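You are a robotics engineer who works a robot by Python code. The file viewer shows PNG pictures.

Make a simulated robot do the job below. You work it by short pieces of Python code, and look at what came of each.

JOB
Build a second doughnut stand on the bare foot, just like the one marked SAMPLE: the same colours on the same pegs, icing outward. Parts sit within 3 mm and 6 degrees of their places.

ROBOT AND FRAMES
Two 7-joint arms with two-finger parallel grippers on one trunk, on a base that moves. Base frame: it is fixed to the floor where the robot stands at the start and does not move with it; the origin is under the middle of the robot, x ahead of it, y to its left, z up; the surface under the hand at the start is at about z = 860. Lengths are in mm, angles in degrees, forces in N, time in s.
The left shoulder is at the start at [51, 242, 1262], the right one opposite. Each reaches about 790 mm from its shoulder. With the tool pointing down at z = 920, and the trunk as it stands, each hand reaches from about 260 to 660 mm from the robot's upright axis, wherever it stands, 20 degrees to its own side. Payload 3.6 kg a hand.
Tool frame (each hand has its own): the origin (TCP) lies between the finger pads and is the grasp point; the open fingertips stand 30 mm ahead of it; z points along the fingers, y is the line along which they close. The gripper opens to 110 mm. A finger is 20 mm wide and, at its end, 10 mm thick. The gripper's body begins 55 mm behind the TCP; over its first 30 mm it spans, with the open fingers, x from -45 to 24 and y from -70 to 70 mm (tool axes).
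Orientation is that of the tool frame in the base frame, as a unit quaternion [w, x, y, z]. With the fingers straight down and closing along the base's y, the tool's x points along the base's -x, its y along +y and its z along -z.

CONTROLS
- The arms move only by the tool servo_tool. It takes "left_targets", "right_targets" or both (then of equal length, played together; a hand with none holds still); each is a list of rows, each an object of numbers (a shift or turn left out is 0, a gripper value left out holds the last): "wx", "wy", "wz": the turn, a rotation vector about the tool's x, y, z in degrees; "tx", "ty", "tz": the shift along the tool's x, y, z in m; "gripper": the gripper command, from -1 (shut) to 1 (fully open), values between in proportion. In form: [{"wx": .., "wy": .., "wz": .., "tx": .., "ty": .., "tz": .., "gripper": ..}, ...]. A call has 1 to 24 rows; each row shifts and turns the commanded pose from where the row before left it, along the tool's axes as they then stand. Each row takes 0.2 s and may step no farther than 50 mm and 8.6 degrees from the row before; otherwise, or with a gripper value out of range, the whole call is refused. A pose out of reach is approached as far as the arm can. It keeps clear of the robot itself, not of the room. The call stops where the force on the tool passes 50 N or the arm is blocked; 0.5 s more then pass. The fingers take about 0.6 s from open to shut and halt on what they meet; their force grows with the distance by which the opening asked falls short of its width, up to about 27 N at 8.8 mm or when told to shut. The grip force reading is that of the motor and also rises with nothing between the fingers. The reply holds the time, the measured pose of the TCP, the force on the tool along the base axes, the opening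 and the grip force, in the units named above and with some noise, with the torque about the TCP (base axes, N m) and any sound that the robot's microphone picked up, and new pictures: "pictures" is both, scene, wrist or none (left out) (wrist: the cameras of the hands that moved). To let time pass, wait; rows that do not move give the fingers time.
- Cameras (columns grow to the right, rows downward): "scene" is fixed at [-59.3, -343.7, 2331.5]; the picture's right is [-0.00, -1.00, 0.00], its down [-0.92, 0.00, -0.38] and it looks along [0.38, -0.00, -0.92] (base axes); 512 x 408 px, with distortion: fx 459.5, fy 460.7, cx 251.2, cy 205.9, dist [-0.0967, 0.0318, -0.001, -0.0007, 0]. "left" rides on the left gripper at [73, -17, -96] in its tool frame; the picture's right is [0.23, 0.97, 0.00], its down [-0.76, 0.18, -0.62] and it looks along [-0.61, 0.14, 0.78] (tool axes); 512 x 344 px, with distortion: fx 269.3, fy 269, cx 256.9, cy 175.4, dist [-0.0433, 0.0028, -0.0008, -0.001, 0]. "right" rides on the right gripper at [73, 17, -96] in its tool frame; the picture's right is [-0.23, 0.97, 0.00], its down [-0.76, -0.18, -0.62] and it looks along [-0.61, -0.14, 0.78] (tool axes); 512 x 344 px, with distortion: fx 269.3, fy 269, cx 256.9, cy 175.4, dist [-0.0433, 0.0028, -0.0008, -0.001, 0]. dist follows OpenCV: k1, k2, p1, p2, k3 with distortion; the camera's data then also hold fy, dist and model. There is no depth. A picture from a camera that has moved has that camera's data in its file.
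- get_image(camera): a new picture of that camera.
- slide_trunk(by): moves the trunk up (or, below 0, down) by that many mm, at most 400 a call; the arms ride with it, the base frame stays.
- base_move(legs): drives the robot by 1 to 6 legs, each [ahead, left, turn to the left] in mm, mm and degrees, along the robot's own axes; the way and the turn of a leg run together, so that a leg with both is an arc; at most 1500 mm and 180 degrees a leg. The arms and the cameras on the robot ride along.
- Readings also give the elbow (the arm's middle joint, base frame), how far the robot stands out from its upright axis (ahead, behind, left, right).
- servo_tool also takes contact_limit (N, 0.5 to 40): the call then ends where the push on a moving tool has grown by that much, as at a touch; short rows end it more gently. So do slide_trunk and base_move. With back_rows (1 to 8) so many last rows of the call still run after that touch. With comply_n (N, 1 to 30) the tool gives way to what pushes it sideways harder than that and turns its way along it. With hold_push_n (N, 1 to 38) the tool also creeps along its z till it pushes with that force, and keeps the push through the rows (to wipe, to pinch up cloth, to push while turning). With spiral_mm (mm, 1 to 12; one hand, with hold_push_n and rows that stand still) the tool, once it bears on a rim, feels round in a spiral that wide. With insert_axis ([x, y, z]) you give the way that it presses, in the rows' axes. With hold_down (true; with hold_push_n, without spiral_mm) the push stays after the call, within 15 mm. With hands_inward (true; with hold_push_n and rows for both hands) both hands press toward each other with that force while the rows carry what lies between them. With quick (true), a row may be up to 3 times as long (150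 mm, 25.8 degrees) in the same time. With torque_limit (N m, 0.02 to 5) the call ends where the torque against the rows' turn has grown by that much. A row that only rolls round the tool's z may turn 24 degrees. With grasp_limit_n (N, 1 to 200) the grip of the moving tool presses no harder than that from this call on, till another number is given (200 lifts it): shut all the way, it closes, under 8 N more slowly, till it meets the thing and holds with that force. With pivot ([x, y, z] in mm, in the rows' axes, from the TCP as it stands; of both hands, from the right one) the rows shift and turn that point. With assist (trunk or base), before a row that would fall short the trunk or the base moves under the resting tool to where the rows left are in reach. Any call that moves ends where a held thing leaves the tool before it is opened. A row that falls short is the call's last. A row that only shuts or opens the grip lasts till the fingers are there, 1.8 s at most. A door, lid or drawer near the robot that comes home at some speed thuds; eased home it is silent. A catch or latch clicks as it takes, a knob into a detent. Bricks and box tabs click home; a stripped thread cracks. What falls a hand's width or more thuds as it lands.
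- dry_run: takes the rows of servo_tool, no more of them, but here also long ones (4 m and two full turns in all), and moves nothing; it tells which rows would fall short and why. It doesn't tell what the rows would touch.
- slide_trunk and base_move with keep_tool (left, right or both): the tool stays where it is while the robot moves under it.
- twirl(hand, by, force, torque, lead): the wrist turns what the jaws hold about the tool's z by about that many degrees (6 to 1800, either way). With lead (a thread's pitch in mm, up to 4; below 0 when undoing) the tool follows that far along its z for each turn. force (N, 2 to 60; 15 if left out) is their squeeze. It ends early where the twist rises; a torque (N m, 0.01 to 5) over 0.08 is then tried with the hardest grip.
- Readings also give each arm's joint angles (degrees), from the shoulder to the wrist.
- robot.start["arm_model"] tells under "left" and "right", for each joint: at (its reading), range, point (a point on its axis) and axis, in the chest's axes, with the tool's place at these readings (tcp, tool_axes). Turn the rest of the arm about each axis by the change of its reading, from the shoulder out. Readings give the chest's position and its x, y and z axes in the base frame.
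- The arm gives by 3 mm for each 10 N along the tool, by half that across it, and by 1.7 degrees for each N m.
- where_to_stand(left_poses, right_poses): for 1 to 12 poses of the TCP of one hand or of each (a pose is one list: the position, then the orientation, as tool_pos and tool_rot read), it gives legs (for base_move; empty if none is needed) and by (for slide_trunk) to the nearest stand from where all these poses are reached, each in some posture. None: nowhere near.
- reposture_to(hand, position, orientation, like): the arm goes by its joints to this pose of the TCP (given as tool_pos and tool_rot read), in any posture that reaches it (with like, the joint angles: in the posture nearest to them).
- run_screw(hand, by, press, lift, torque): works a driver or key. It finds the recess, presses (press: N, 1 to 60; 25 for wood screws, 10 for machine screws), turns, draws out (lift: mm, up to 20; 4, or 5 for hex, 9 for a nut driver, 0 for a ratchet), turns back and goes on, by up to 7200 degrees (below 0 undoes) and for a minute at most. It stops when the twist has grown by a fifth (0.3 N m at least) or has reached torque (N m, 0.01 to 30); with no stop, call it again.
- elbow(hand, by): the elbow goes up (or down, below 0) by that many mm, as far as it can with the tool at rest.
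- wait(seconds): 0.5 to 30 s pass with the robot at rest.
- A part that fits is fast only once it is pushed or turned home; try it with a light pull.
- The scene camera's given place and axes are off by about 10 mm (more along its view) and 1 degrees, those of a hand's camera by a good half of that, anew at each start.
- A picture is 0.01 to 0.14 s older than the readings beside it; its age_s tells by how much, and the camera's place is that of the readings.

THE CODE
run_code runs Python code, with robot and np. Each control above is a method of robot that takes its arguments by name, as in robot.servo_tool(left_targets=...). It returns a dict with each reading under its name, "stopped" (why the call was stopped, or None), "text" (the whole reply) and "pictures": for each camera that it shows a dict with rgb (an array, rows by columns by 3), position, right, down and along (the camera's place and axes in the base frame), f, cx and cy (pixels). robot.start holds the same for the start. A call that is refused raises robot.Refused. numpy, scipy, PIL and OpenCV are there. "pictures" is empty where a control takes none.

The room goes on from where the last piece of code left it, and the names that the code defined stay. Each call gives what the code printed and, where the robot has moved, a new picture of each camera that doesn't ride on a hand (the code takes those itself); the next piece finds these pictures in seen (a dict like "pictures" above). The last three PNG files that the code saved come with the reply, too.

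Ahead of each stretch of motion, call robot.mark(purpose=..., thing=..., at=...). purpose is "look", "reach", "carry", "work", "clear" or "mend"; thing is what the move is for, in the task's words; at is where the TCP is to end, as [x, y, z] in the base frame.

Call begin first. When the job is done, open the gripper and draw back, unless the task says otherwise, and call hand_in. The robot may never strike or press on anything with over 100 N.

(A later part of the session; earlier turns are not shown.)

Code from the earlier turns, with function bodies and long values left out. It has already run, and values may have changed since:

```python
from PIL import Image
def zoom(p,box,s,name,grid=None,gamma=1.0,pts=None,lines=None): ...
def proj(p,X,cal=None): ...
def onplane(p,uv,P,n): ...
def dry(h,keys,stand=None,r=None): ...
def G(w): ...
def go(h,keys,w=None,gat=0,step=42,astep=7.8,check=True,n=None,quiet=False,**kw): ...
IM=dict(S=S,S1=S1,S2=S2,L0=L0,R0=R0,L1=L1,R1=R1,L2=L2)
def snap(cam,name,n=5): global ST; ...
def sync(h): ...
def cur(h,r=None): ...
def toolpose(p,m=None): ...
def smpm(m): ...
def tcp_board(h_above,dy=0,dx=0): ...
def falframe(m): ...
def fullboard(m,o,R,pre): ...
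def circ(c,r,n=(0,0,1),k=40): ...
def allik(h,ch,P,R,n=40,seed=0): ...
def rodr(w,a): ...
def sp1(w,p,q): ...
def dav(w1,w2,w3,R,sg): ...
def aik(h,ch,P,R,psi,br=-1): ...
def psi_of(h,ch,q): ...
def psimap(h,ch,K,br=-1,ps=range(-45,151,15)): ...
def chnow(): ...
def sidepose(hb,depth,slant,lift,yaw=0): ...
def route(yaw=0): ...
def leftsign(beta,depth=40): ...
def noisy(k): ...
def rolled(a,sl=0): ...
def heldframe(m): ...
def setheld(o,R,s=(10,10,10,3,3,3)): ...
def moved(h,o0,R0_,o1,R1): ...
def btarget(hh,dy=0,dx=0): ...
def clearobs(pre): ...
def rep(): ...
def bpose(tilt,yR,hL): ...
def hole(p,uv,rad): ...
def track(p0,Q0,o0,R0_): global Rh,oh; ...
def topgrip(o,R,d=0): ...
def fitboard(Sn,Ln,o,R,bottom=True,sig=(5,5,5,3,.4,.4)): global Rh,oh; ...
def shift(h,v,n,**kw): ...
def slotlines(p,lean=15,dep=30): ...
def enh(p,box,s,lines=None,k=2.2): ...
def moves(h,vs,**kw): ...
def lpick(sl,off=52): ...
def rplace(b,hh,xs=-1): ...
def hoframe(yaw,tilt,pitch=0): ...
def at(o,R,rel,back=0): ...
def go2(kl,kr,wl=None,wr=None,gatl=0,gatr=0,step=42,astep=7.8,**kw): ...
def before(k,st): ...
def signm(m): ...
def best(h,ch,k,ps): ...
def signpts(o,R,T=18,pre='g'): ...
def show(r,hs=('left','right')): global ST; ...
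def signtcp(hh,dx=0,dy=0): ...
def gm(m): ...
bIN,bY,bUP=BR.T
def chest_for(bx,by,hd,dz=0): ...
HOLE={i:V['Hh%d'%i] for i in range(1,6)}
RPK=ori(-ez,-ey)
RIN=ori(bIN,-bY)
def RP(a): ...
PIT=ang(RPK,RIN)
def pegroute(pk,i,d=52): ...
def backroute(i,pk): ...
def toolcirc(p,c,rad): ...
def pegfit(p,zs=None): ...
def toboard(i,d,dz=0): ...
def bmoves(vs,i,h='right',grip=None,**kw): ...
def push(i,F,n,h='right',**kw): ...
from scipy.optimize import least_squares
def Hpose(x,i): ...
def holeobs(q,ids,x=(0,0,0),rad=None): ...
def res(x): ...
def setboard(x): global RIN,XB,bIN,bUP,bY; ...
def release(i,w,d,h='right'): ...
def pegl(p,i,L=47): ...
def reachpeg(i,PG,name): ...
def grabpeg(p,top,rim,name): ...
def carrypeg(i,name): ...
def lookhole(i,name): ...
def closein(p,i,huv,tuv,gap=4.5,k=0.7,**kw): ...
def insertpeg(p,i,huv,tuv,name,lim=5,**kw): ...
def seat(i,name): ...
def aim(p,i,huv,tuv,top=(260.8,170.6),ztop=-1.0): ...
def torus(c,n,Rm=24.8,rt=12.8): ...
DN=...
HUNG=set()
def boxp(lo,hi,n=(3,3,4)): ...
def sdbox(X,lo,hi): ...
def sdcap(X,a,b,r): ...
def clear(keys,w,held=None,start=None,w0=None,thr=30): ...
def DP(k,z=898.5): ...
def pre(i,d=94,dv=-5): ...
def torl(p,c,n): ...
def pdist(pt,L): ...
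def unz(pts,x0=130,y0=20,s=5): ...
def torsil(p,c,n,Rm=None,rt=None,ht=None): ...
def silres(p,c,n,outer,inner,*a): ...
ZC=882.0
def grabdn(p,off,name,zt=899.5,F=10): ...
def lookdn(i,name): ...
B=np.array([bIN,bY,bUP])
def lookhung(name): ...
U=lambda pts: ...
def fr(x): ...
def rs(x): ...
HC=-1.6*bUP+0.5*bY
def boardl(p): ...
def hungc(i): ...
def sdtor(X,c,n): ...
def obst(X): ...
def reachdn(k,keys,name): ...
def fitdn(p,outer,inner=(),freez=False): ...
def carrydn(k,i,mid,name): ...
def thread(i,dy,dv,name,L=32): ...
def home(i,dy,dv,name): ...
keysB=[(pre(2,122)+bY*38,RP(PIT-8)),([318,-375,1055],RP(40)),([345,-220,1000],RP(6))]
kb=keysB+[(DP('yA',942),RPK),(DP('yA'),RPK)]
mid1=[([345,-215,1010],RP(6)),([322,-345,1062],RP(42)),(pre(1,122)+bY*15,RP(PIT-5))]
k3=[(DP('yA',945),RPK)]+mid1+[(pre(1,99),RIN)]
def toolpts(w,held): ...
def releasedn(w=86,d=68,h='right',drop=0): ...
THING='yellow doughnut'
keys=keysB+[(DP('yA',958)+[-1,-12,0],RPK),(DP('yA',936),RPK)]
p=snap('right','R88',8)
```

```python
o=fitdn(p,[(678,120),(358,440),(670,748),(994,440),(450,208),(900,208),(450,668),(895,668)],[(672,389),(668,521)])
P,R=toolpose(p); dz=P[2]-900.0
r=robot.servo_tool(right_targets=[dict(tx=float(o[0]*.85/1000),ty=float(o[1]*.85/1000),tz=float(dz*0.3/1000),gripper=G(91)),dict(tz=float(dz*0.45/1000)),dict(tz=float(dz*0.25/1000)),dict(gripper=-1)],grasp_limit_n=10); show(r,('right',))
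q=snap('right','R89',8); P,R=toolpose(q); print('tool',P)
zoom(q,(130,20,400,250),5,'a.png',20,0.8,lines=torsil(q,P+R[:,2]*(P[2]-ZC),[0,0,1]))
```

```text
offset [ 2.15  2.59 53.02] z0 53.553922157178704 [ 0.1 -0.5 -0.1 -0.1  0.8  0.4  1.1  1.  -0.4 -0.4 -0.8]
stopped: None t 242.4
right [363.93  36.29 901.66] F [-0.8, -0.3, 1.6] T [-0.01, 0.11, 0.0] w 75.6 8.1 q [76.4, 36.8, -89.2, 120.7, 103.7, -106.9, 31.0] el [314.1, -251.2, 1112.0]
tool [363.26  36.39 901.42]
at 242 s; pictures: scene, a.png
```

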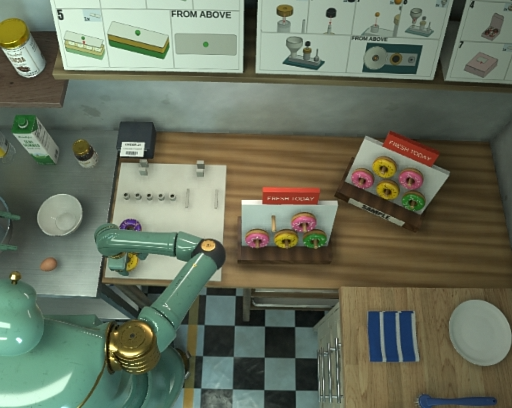

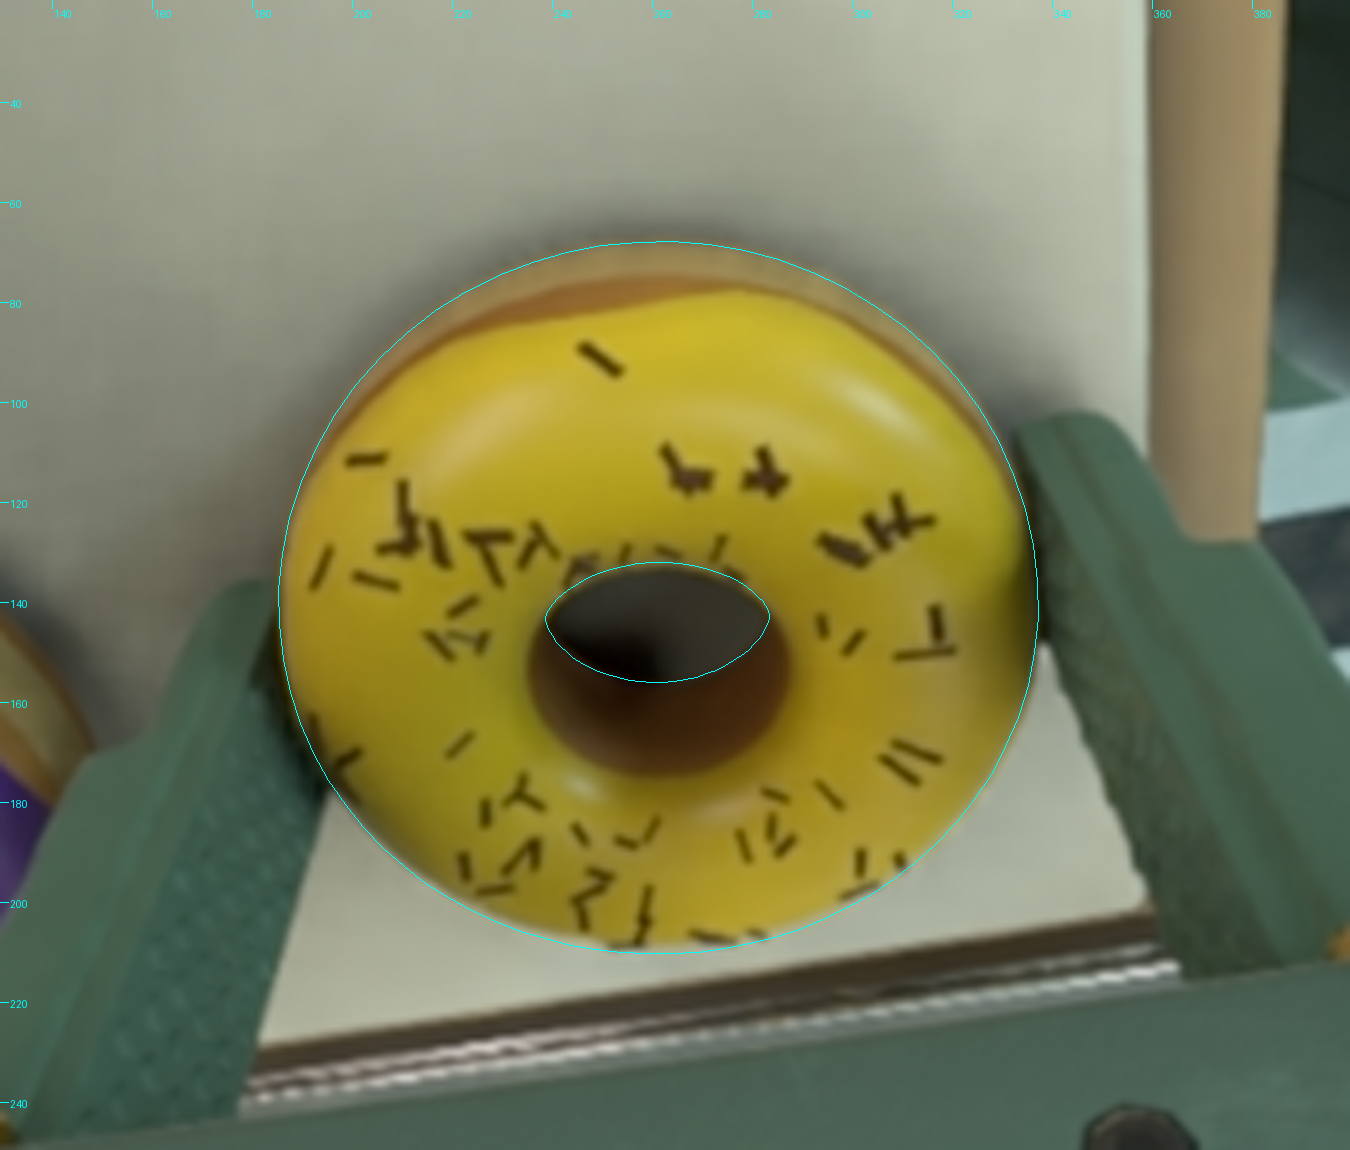

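```python
DOFF=fitdn(q,[(660,240),(660,947),(400,332),(915,332),(420,873),(920,860),(277,605),(1039,605)],[(660,563),(660,682)],freez=True)
p=carrydn('yA',1,mid1,'R90')
```

```text
offset [ 0.29  0.07 19.47] z0 19.423192768349395 [-0.3 -0.9  0.6  0.1 -0.6  0.5  0.4  0.1 -0.7  0.4  0. ]
19 rows [(('dn', 'mat'), (11.1, 0)), (('fing', 'mat'), (14.0, 0)), (('fing', 'v'), (19.7, 0)), (('dn', 'peg1'), (24.1, 18))]
stopped: None t 246.7
right [ 355.6  -432.39 1073.8 ] F [0.5, -0.1, -1.7] T [0.0, -0.01, 0.02] w 75.6 7.7 q [123.8, 133.7, -112.3, 116.9, 108.7, -29.1, -112.1] el [-101.2, -343.8, 1108.6]
  rows 19 miss [-0.39 -1.62 -0.43] 0.16 []
at [-102.46   -1.51   -3.72] ang [-0.11  0.12  0.09]
at 247 s; pictures: scene, a.png
```

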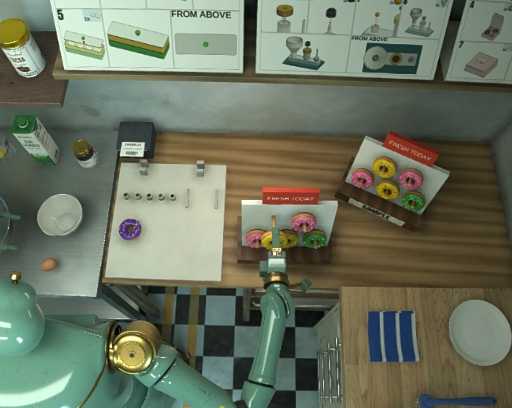

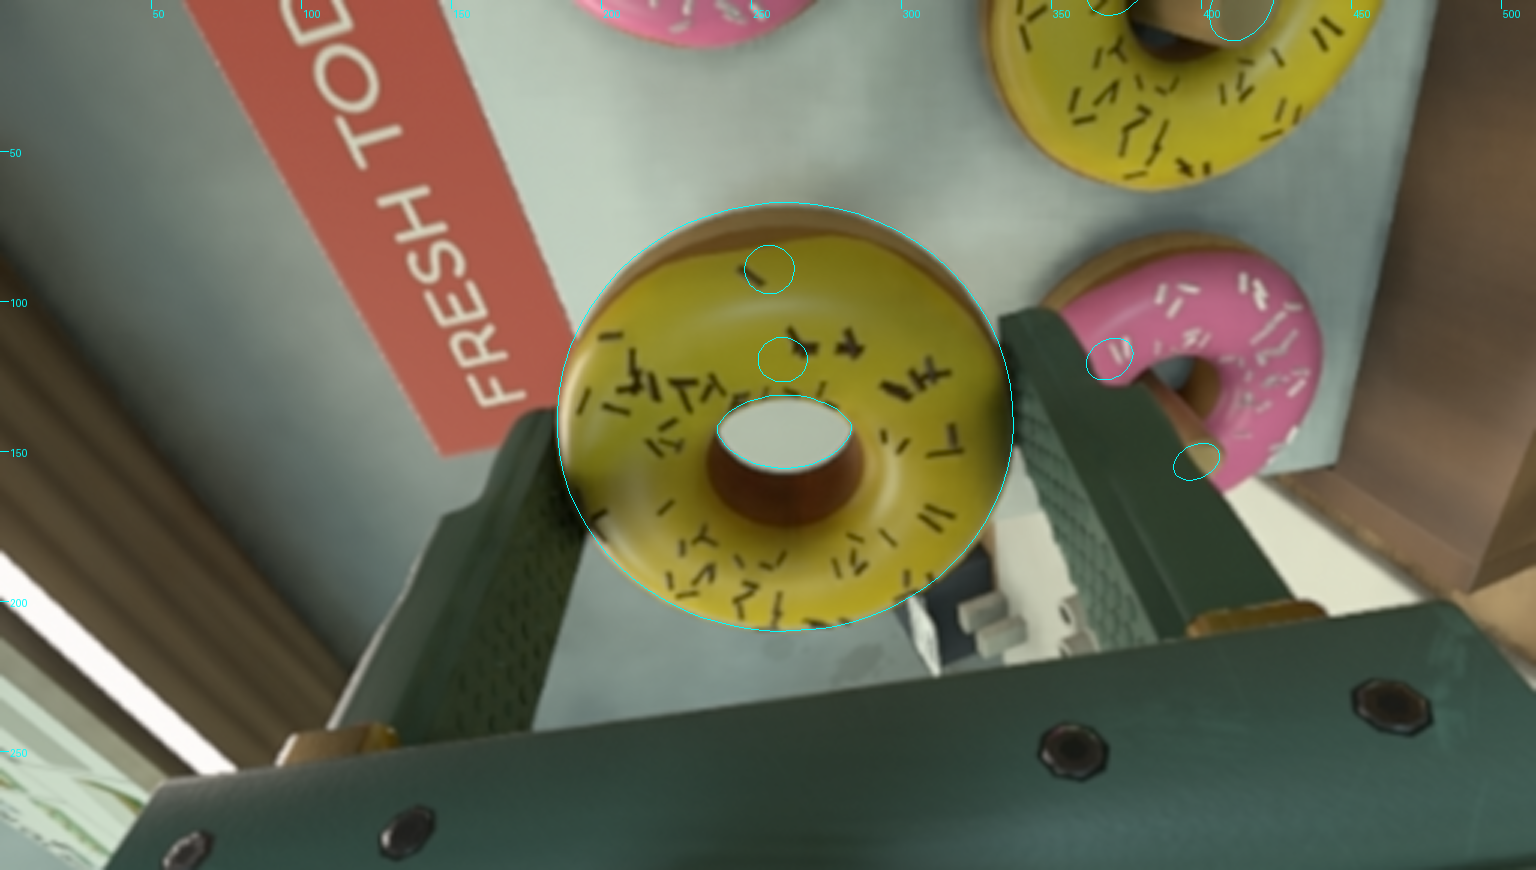

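```python
p=thread(1,0.8,0.0,'R91',L=33)
```

```text
stopped: None t 248.5
right [ 385.4  -430.87 1066.15] F [0.6, 0.6, 0.2] T [0.03, 0.0, -0.01] w 75.6 8.2 q [125.6, 128.4, -117.2, 114.3, 102.2, -24.3, -108.2] el [-79.2, -359.7, 1110.3]
  moved [30.76  1.49  0.99] F [0.52 0.6  0.36] at [-70.98   0.66  -4.33]
at [-71.41  -0.11  -3.01] ang [0.05 0.09 0.12]
at 248 s; pictures: scene, a.png, b.png
```

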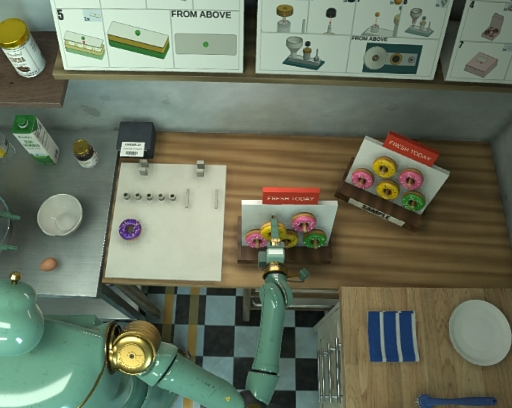

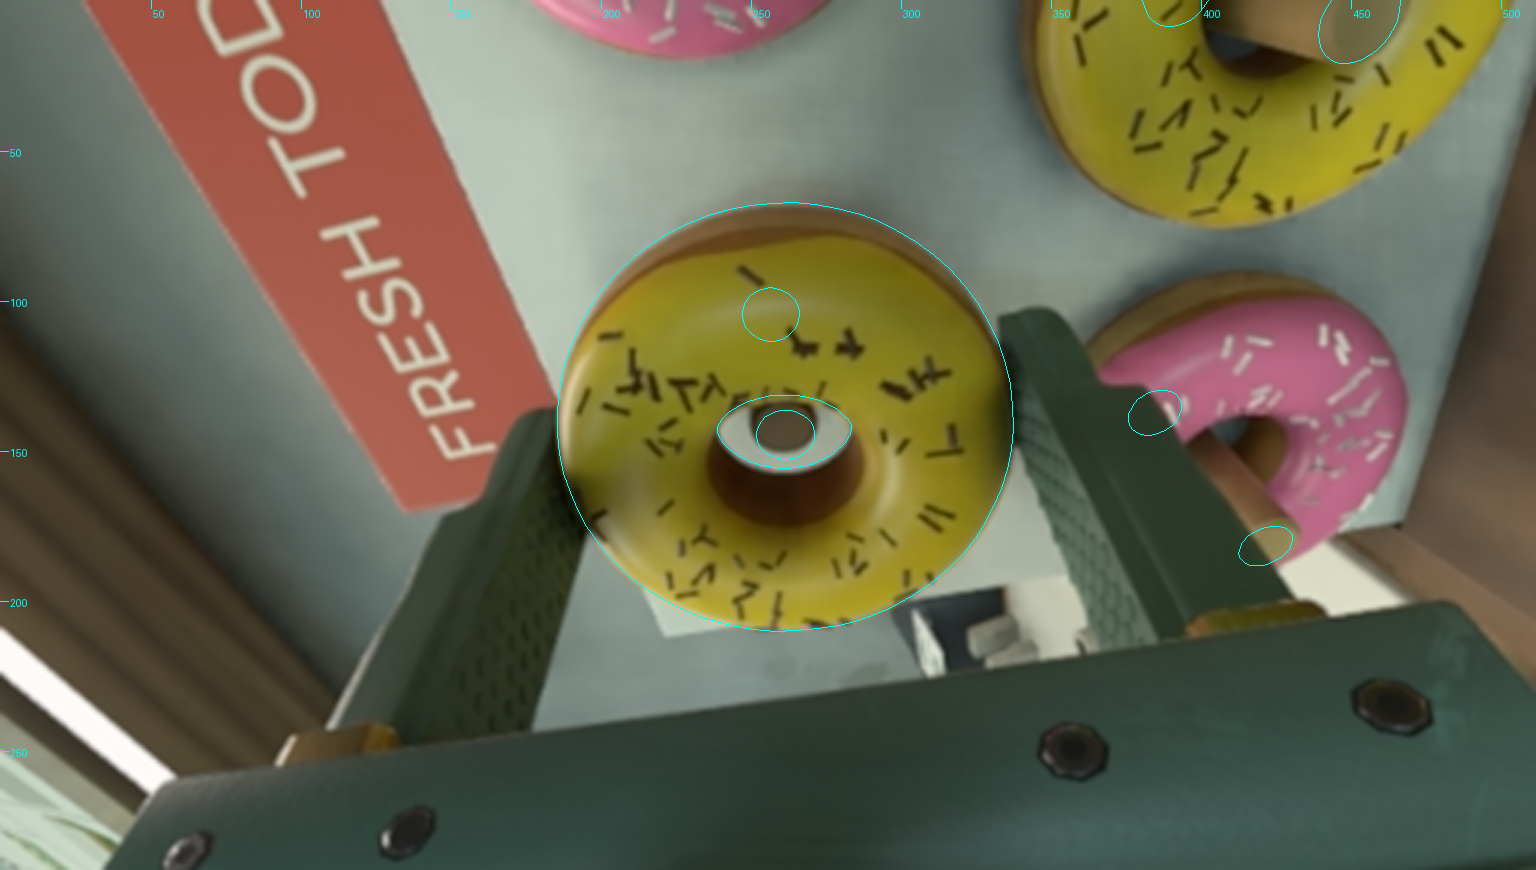

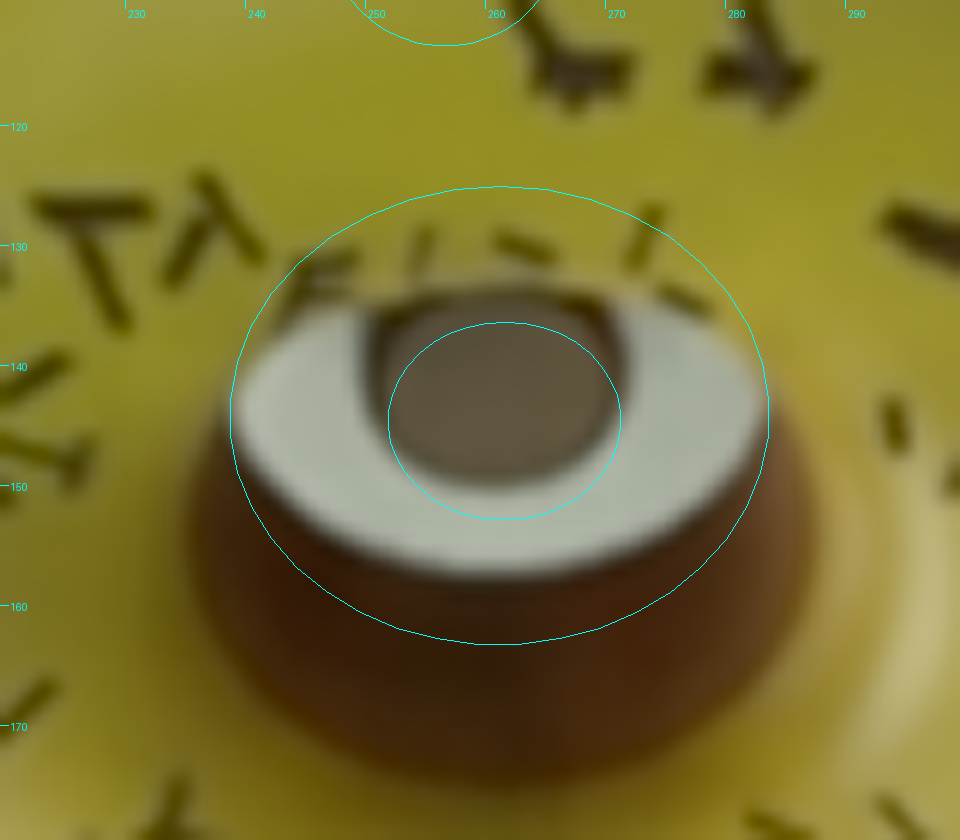

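```python
p=home(1,-0.3,-2.3,'R92')
```

```text
stopped: stopped in row 8 (right hand): the force on the tool changed by as much as was asked; the commanded pose now lies on the row's line, as far along as the tool got t 251.3
right [ 420.31 -431.33 1053.71] F [-1.7, 0.3, 0.0] T [-0.01, 0.03, 0.0] w 75.6 8.0 q [126.5, 121.3, -122.8, 109.8, 96.8, -17.6, -104.9] el [-48.0, -378.1, 1124.4]
  moved [36.99 -0.49 -2.18] F [-1.63  0.3  -0.48] at [-33.99   0.17  -6.51]
at [-34.59  -0.36  -4.96] ang [-0.02  0.1   0.15]
at 251 s; pictures: scene, a.png, b.png
```

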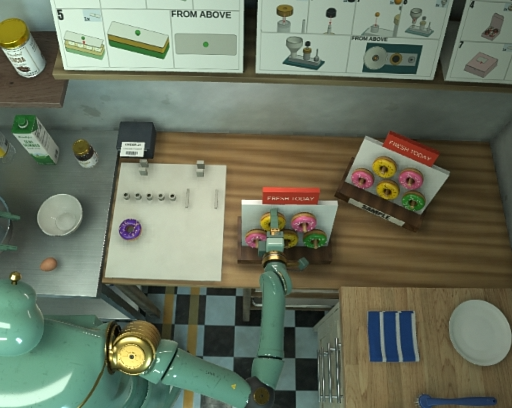

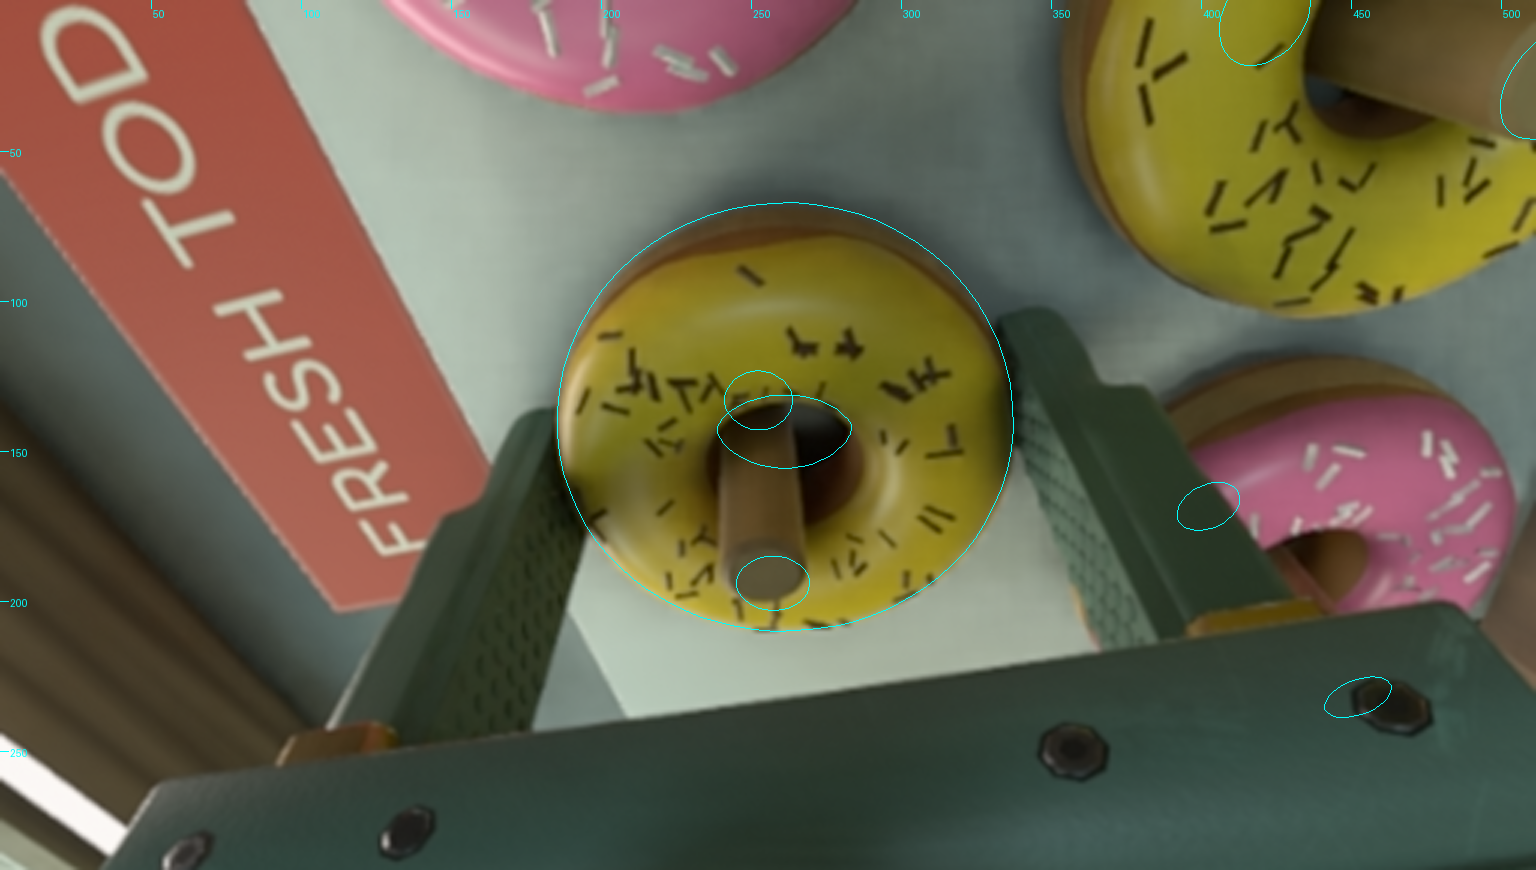

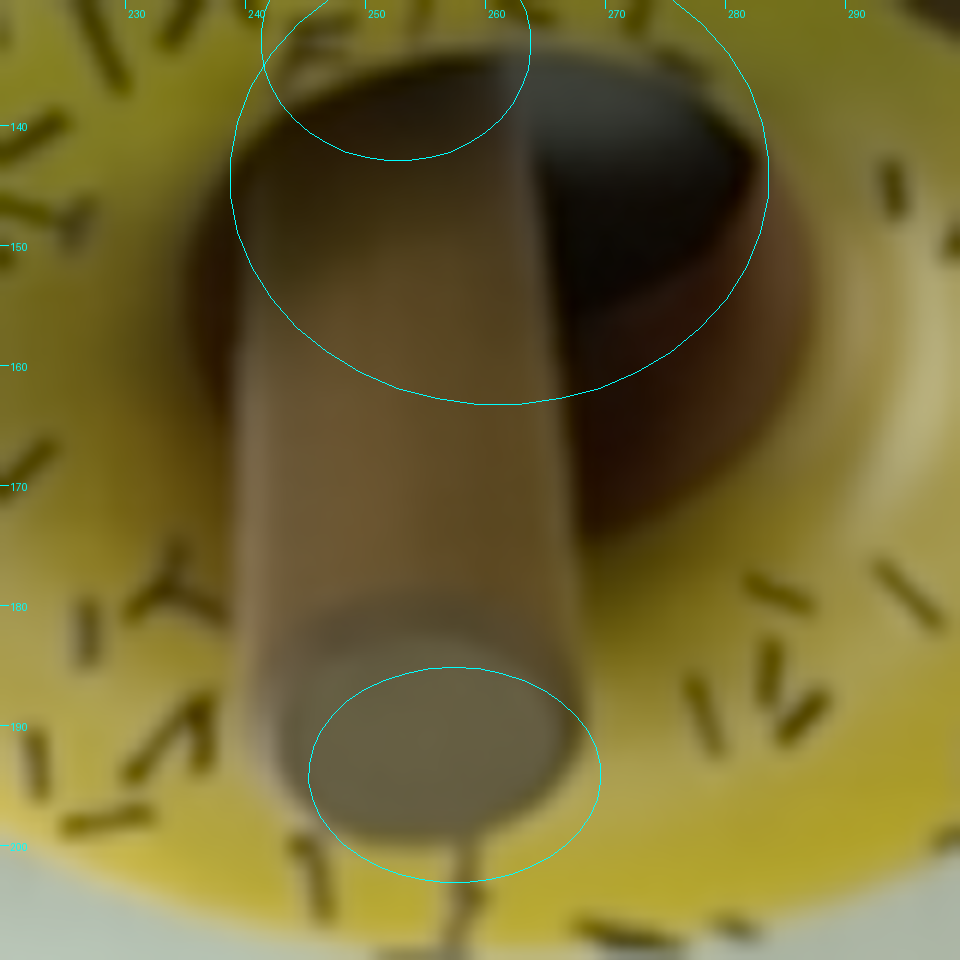

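```python
r=releasedn(87); HUNG.add(1)
p=lookhung('R93'); Image.open('a.png').save('b.png')
PE=np.array([275,-545,1110.]); RE=RP(PIT-6)
print(dry('right',[('e',PE,RE)])); clear([(PE,RE)],100);
```

```text
stopped: None t 253.0
right [ 353.53 -429.91 1074.97] F [-0.2, 0.0, 0.0] T [-0.01, 0.02, 0.02] w 86.6 0.0 q [123.0, 133.8, -112.6, 117.2, 108.7, -28.0, -112.7] el [-104.0, -341.9, 1109.6]
every row is in reach
5 rows []
at 253 s; pictures: scene, a.png, b.png
```

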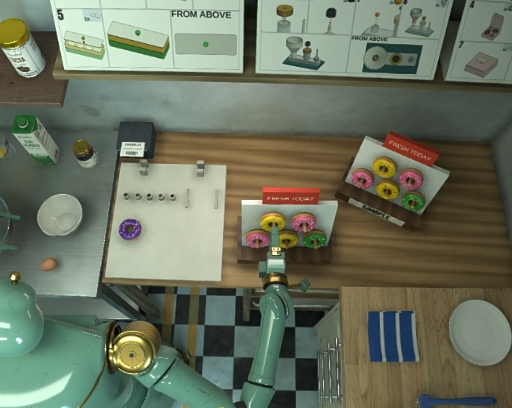

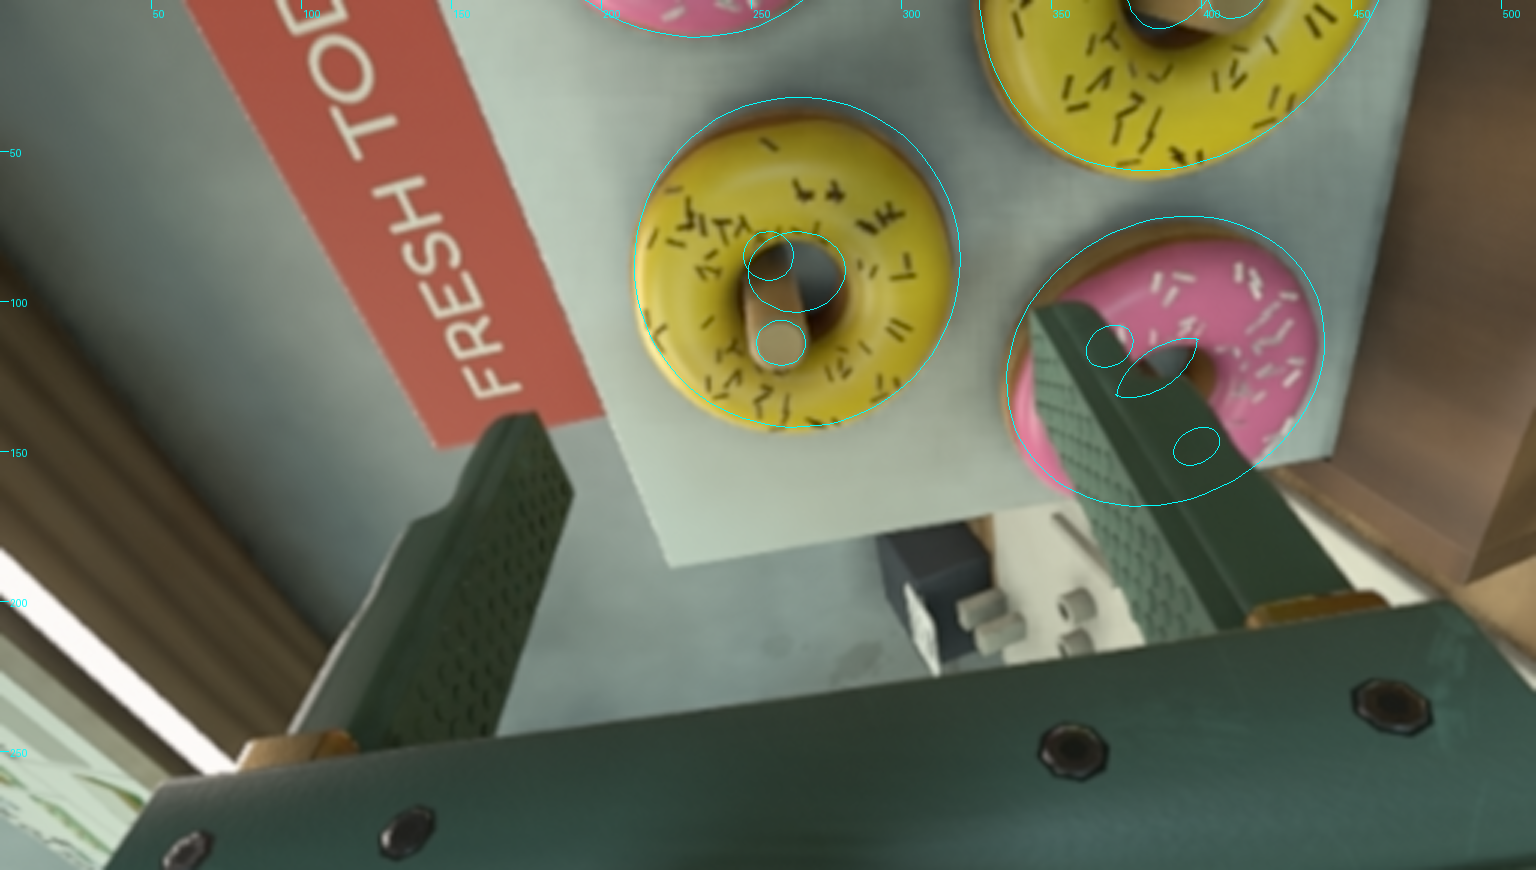

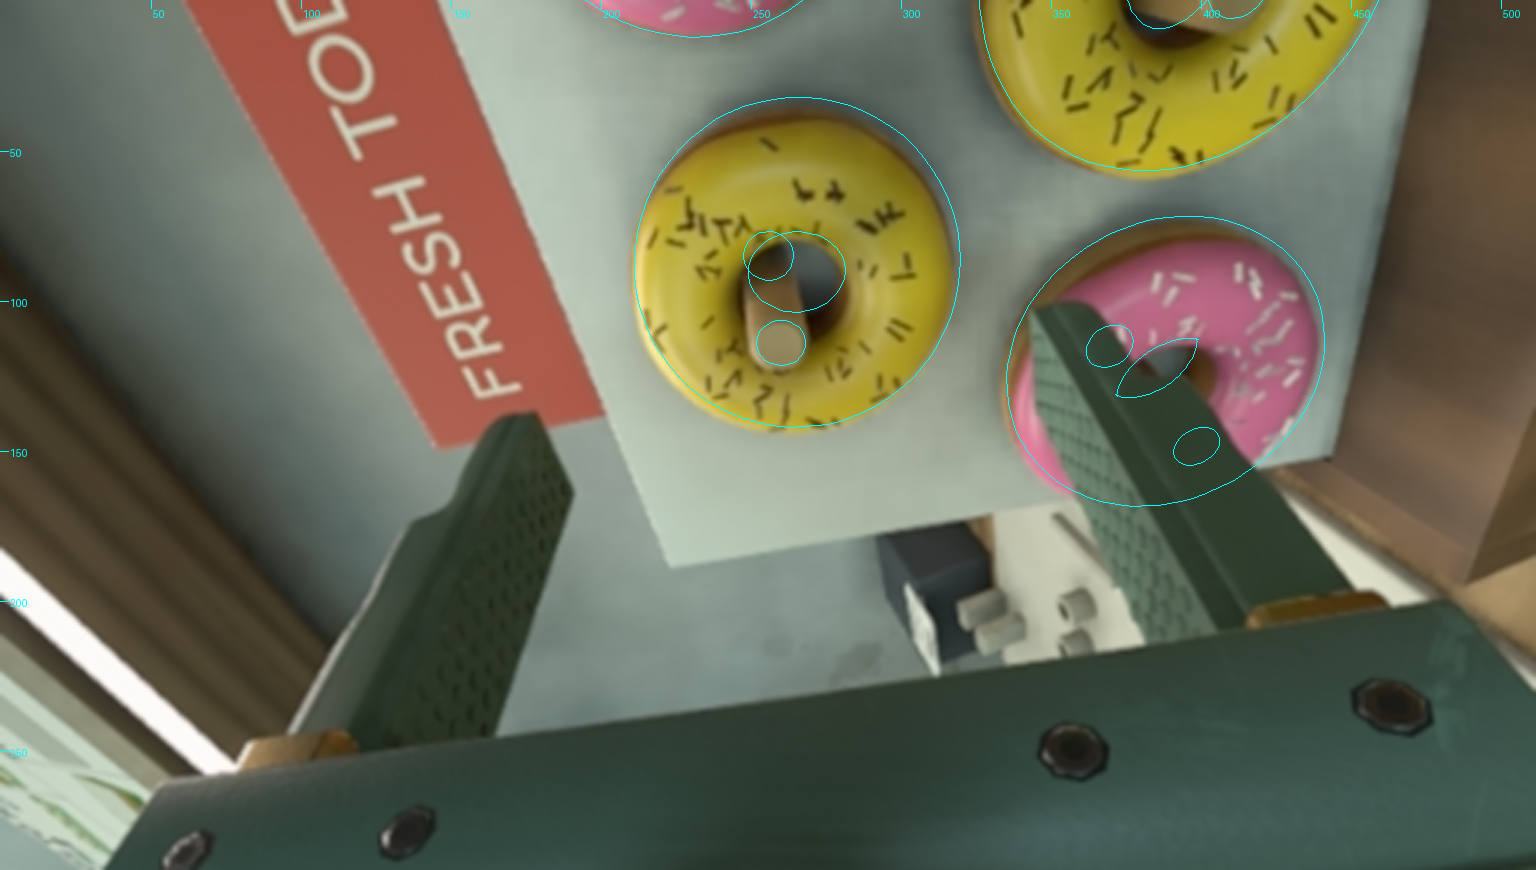

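```python
PE=np.array([262,-585,1075.])
robot.mark(purpose='clear',thing='doughnut stand',at=[float(v) for v in PE])
P,R=cur('right')
keys=[(P-bIN*32-bY*22,RIN),(PE,RIN)]; clear(keys,110)
r=go('right',keys,w=110,gat=1)
p=lookhung('R94'); zoom(p,(0,0,512,290),3,'b.png',None,0.8)
s=snap('scene','S94',16); zoom(s,(225,125,460,275),7,'c.png',20,0.8)
```

```text
6 rows []
stopped: None t 254.8
right [ 262.62 -585.61 1072.77] F [-0.6, 0.2, -0.3] T [-0.01, 0.02, -0.04] w 109.4 0.2 q [134.4, 132.5, -102.6, 79.2, 144.7, -67.4, -137.8] el [-77.2, -349.4, 1087.4]
  rows 6 miss [ 0.62 -0.61 -2.23] 0.56 []
at 255 s; pictures: scene, a.png, b.png, c.png
```

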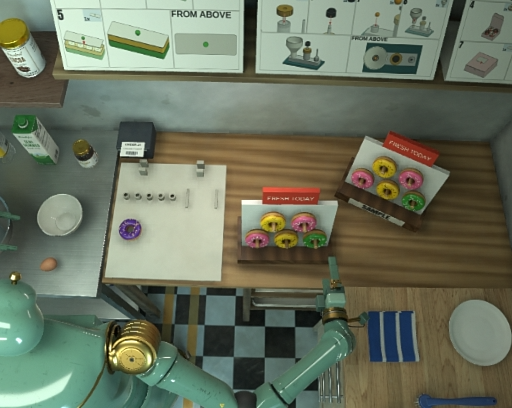

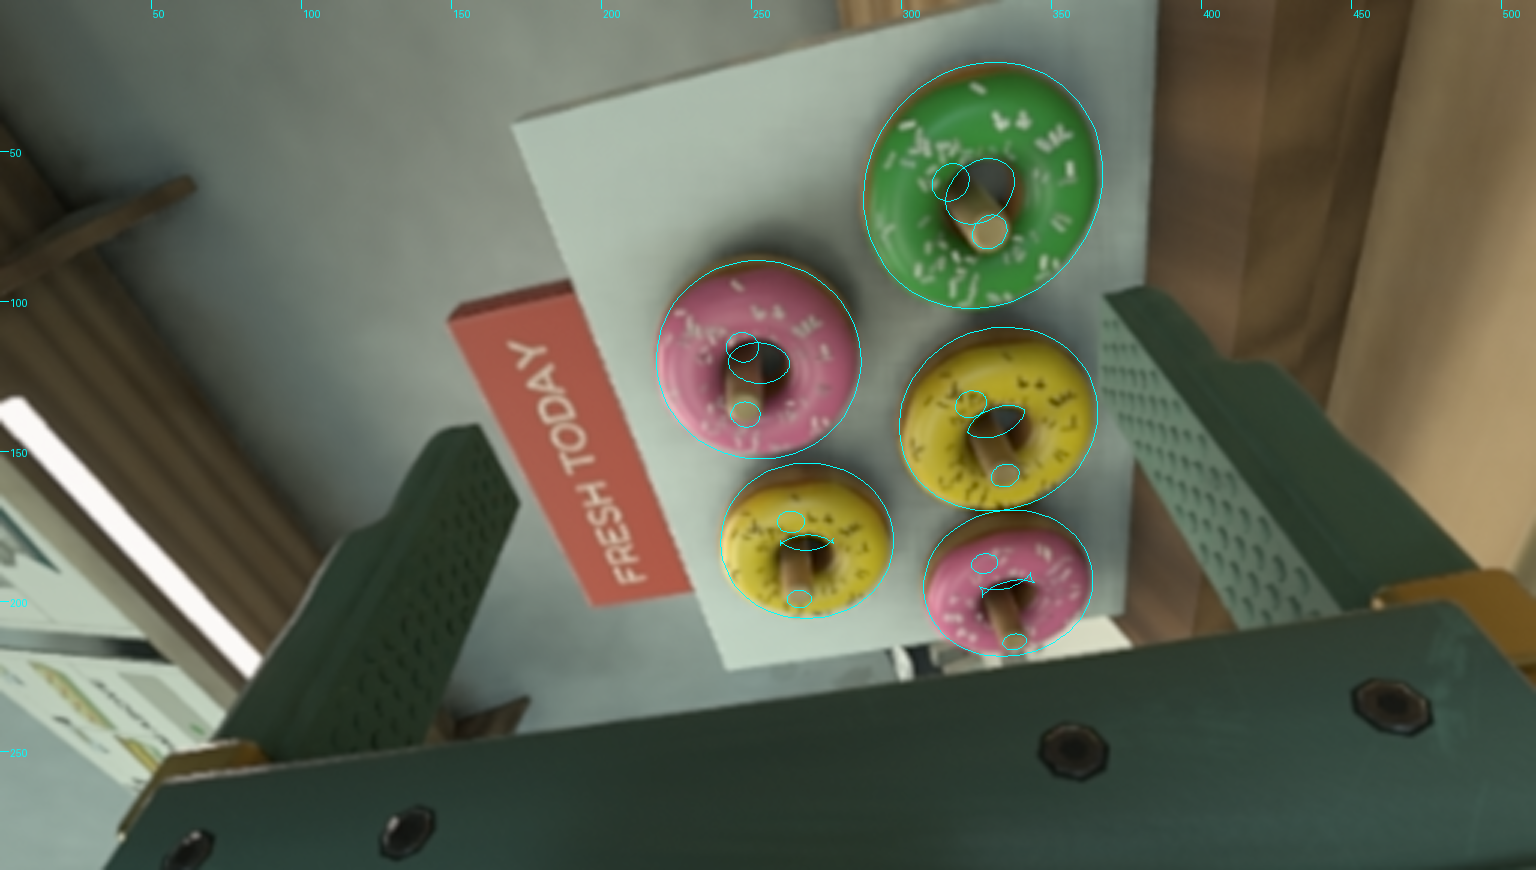

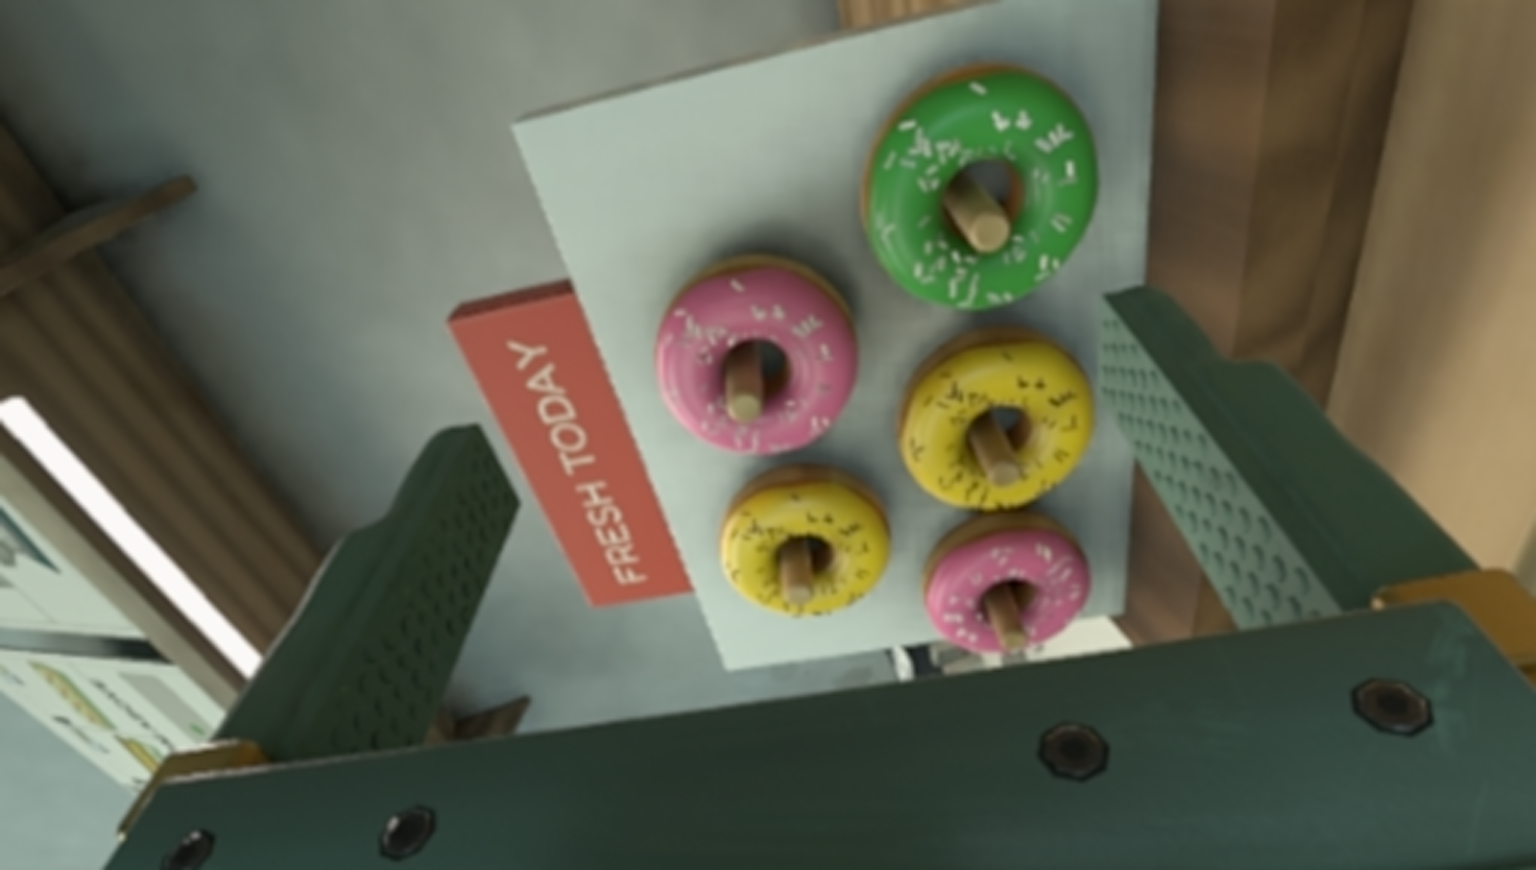

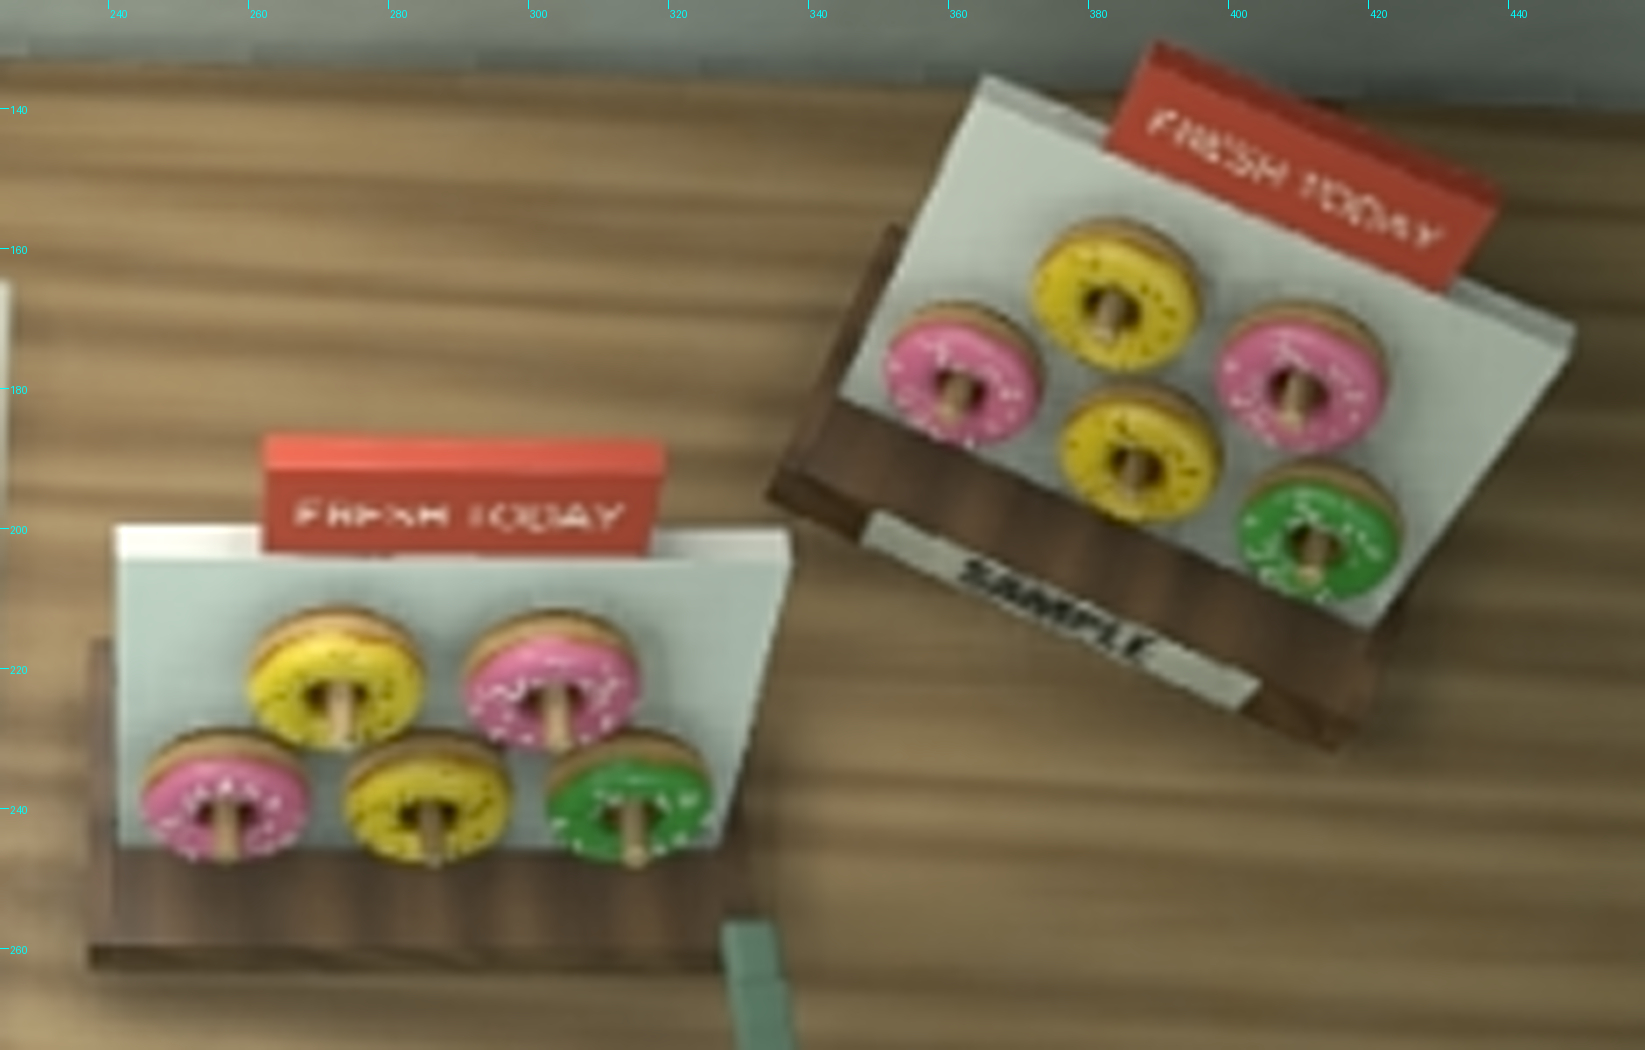

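```python
from scipy.ndimage import map_coordinates, gaussian_filter
p=snap('right','R94',30)
def chroma(q):
    a=q['rgbf']+6; return a/a.sum(-1,keepdims=True)
def edgepts(q,c,n,rng=4.5):
    A,B_=torsil(q,c,n)
    if np.ptp(A[:,0])<np.ptp(B_[:,0]): A=B_
    ch=chroma(q); cen=A.mean(0); out=[]; ts=np.arange(-rng,rng+.01,0.25)
    for k in range(72):
        t=A[k+1]-A[k-1 if k else -2]; nn=np.array([t[1],-t[0]]); nn/=np.linalg.norm(nn); nn*=np.sign(nn@(A[k]-cen))
        X=A[k]+np.outer(ts,nn)
        if X.min()<1 or X[:,0].max()>510: continue
        v=np.array([map_coordinates(ch[...,j],[X[:,1],X[:,0]],order=1) for j in range(3)]).T
        bg=v[-3:].mean(0)
        if abs(bg[0]-bg[2])>0.05 or bg[1]>0.375: continue
        d=np.linalg.norm(v-bg,axis=1); lv=d[:8].mean()
        if lv<0.07: continue
        j=np.where(d>0.5*min(lv,0.16))[0].max()
        if j<len(ts)-4: out.append(X[j]+0.125*nn)
    return out
def lineedge(q,a,b,n=25,rng=4):
    g=q['rgbf'].mean(-1); out=[]; ts=np.arange(-rng,rng+.01,0.1)
    for t in np.linspace(0,1,n):
        u,u2=proj(q,np.array([a+(b-a)*t,a+(b-a)*(t+0.01)])); d=u2-u; nn=np.array([d[1],-d[0]])/np.linalg.norm(d); X=u+np.outer(ts,nn)
        if X.min()<1: continue
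        v=map_coordinates(g,[X[:,1],X[:,0]],order=3); out.append(X[np.argmax(np.abs(np.gradient(v)))])
    return out
O=HOLE[4]+HC; BP=lambda d,u,v:O-d*bIN+u*bY+v*bUP
E={'topR':lineedge(p,BP(0,-136,139.5),BP(0,-86,139.5)),'topL':lineedge(p,BP(0,88,139.5),BP(0,134,139.5)),'left':lineedge(p,BP(0,140,132),BP(0,140,75)),'right':lineedge(p,BP(0,-140,120),BP(0,-140,0),rng=2.5)}
for k,e in E.items():
    Y=np.array([B@(onplane(p,u,O,bIN)-O) for u in e]); print(k,Y.mean(0),Y.std(0),Y[0],Y[-1])
pts=[]
for nm,ids in (('R94',(1,2,3,4,5)),('R87',(2,)),('R93',(1,)),('R75',(4,)),('R81',(3,)),('R69',(5,))):
    q=IM[nm]
    for i in ids:
        c=hungc(i)
        for it in range(2):
            e=edgepts(q,c,bIN)
            f=least_squares(lambda x:np.array(silres(q,HOLE[i]+HC-16.5*bIN+x[0]*bY+x[1]*bUP,bIN,e,[]))+x[2],[0.1,-7,0.1],diff_step=1e-3,loss='soft_l1',f_scale=0.4)
            c=HOLE[i]+HC-16.5*bIN+f.x[0]*bY+f.x[1]*bUP
        print(nm,i,len(e),f.x,round(float(np.std(f.fun)),2))
        if nm=='R94': pts+=e
zoom(p,(140,0,400,235),6,'a.png',None,0.8,pts=pts+[u for e in E.values() for u in e])
```

```text
topR [   0.   -110.91  140.23] [ 0.   15.04  0.1 ] [   0.   -135.93  140.24] [  0.   -85.87 140.44]
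topL [  0.   111.42 140.85] [ 0.   13.84  0.17] [  0.    88.37 140.77] [  0.   134.56 141.2 ]
left [  0.   138.46 103.32] [ 0.    0.31 17.06] [ -0.   138.32 131.74] [  0.   138.58  74.9 ]
right [   0.   -140.69   60.02] [ 0.    0.09 36.01] [   0.   -140.53  119.95] [  -0.   -140.66    0.1 ]
R94 1 67 [-1.03 -6.47 -0.15] 0.28
R94 2 68 [-2.38 -6.93  0.18] 0.48
R94 3 57 [-2.3  -5.73 -0.39] 0.59
R94 4 59 [-0.51 -5.88  0.42] 0.35
R94 5 72 [-0.23 -5.65 -0.07] 0.52
R87 2 72 [-1.67 -7.2  -0.56] 0.47
R93 1 72 [ 1.4  -5.33  0.2 ] 0.27
R75 4 72 [-0.15 -6.51 -0.06] 0.31
R81 3 70 [ 0.37 -7.12 -0.16] 0.51
R69 5 67 [ 1.23 -7.55 -0.45] 0.49
at 255 s; pictures: a.png
```

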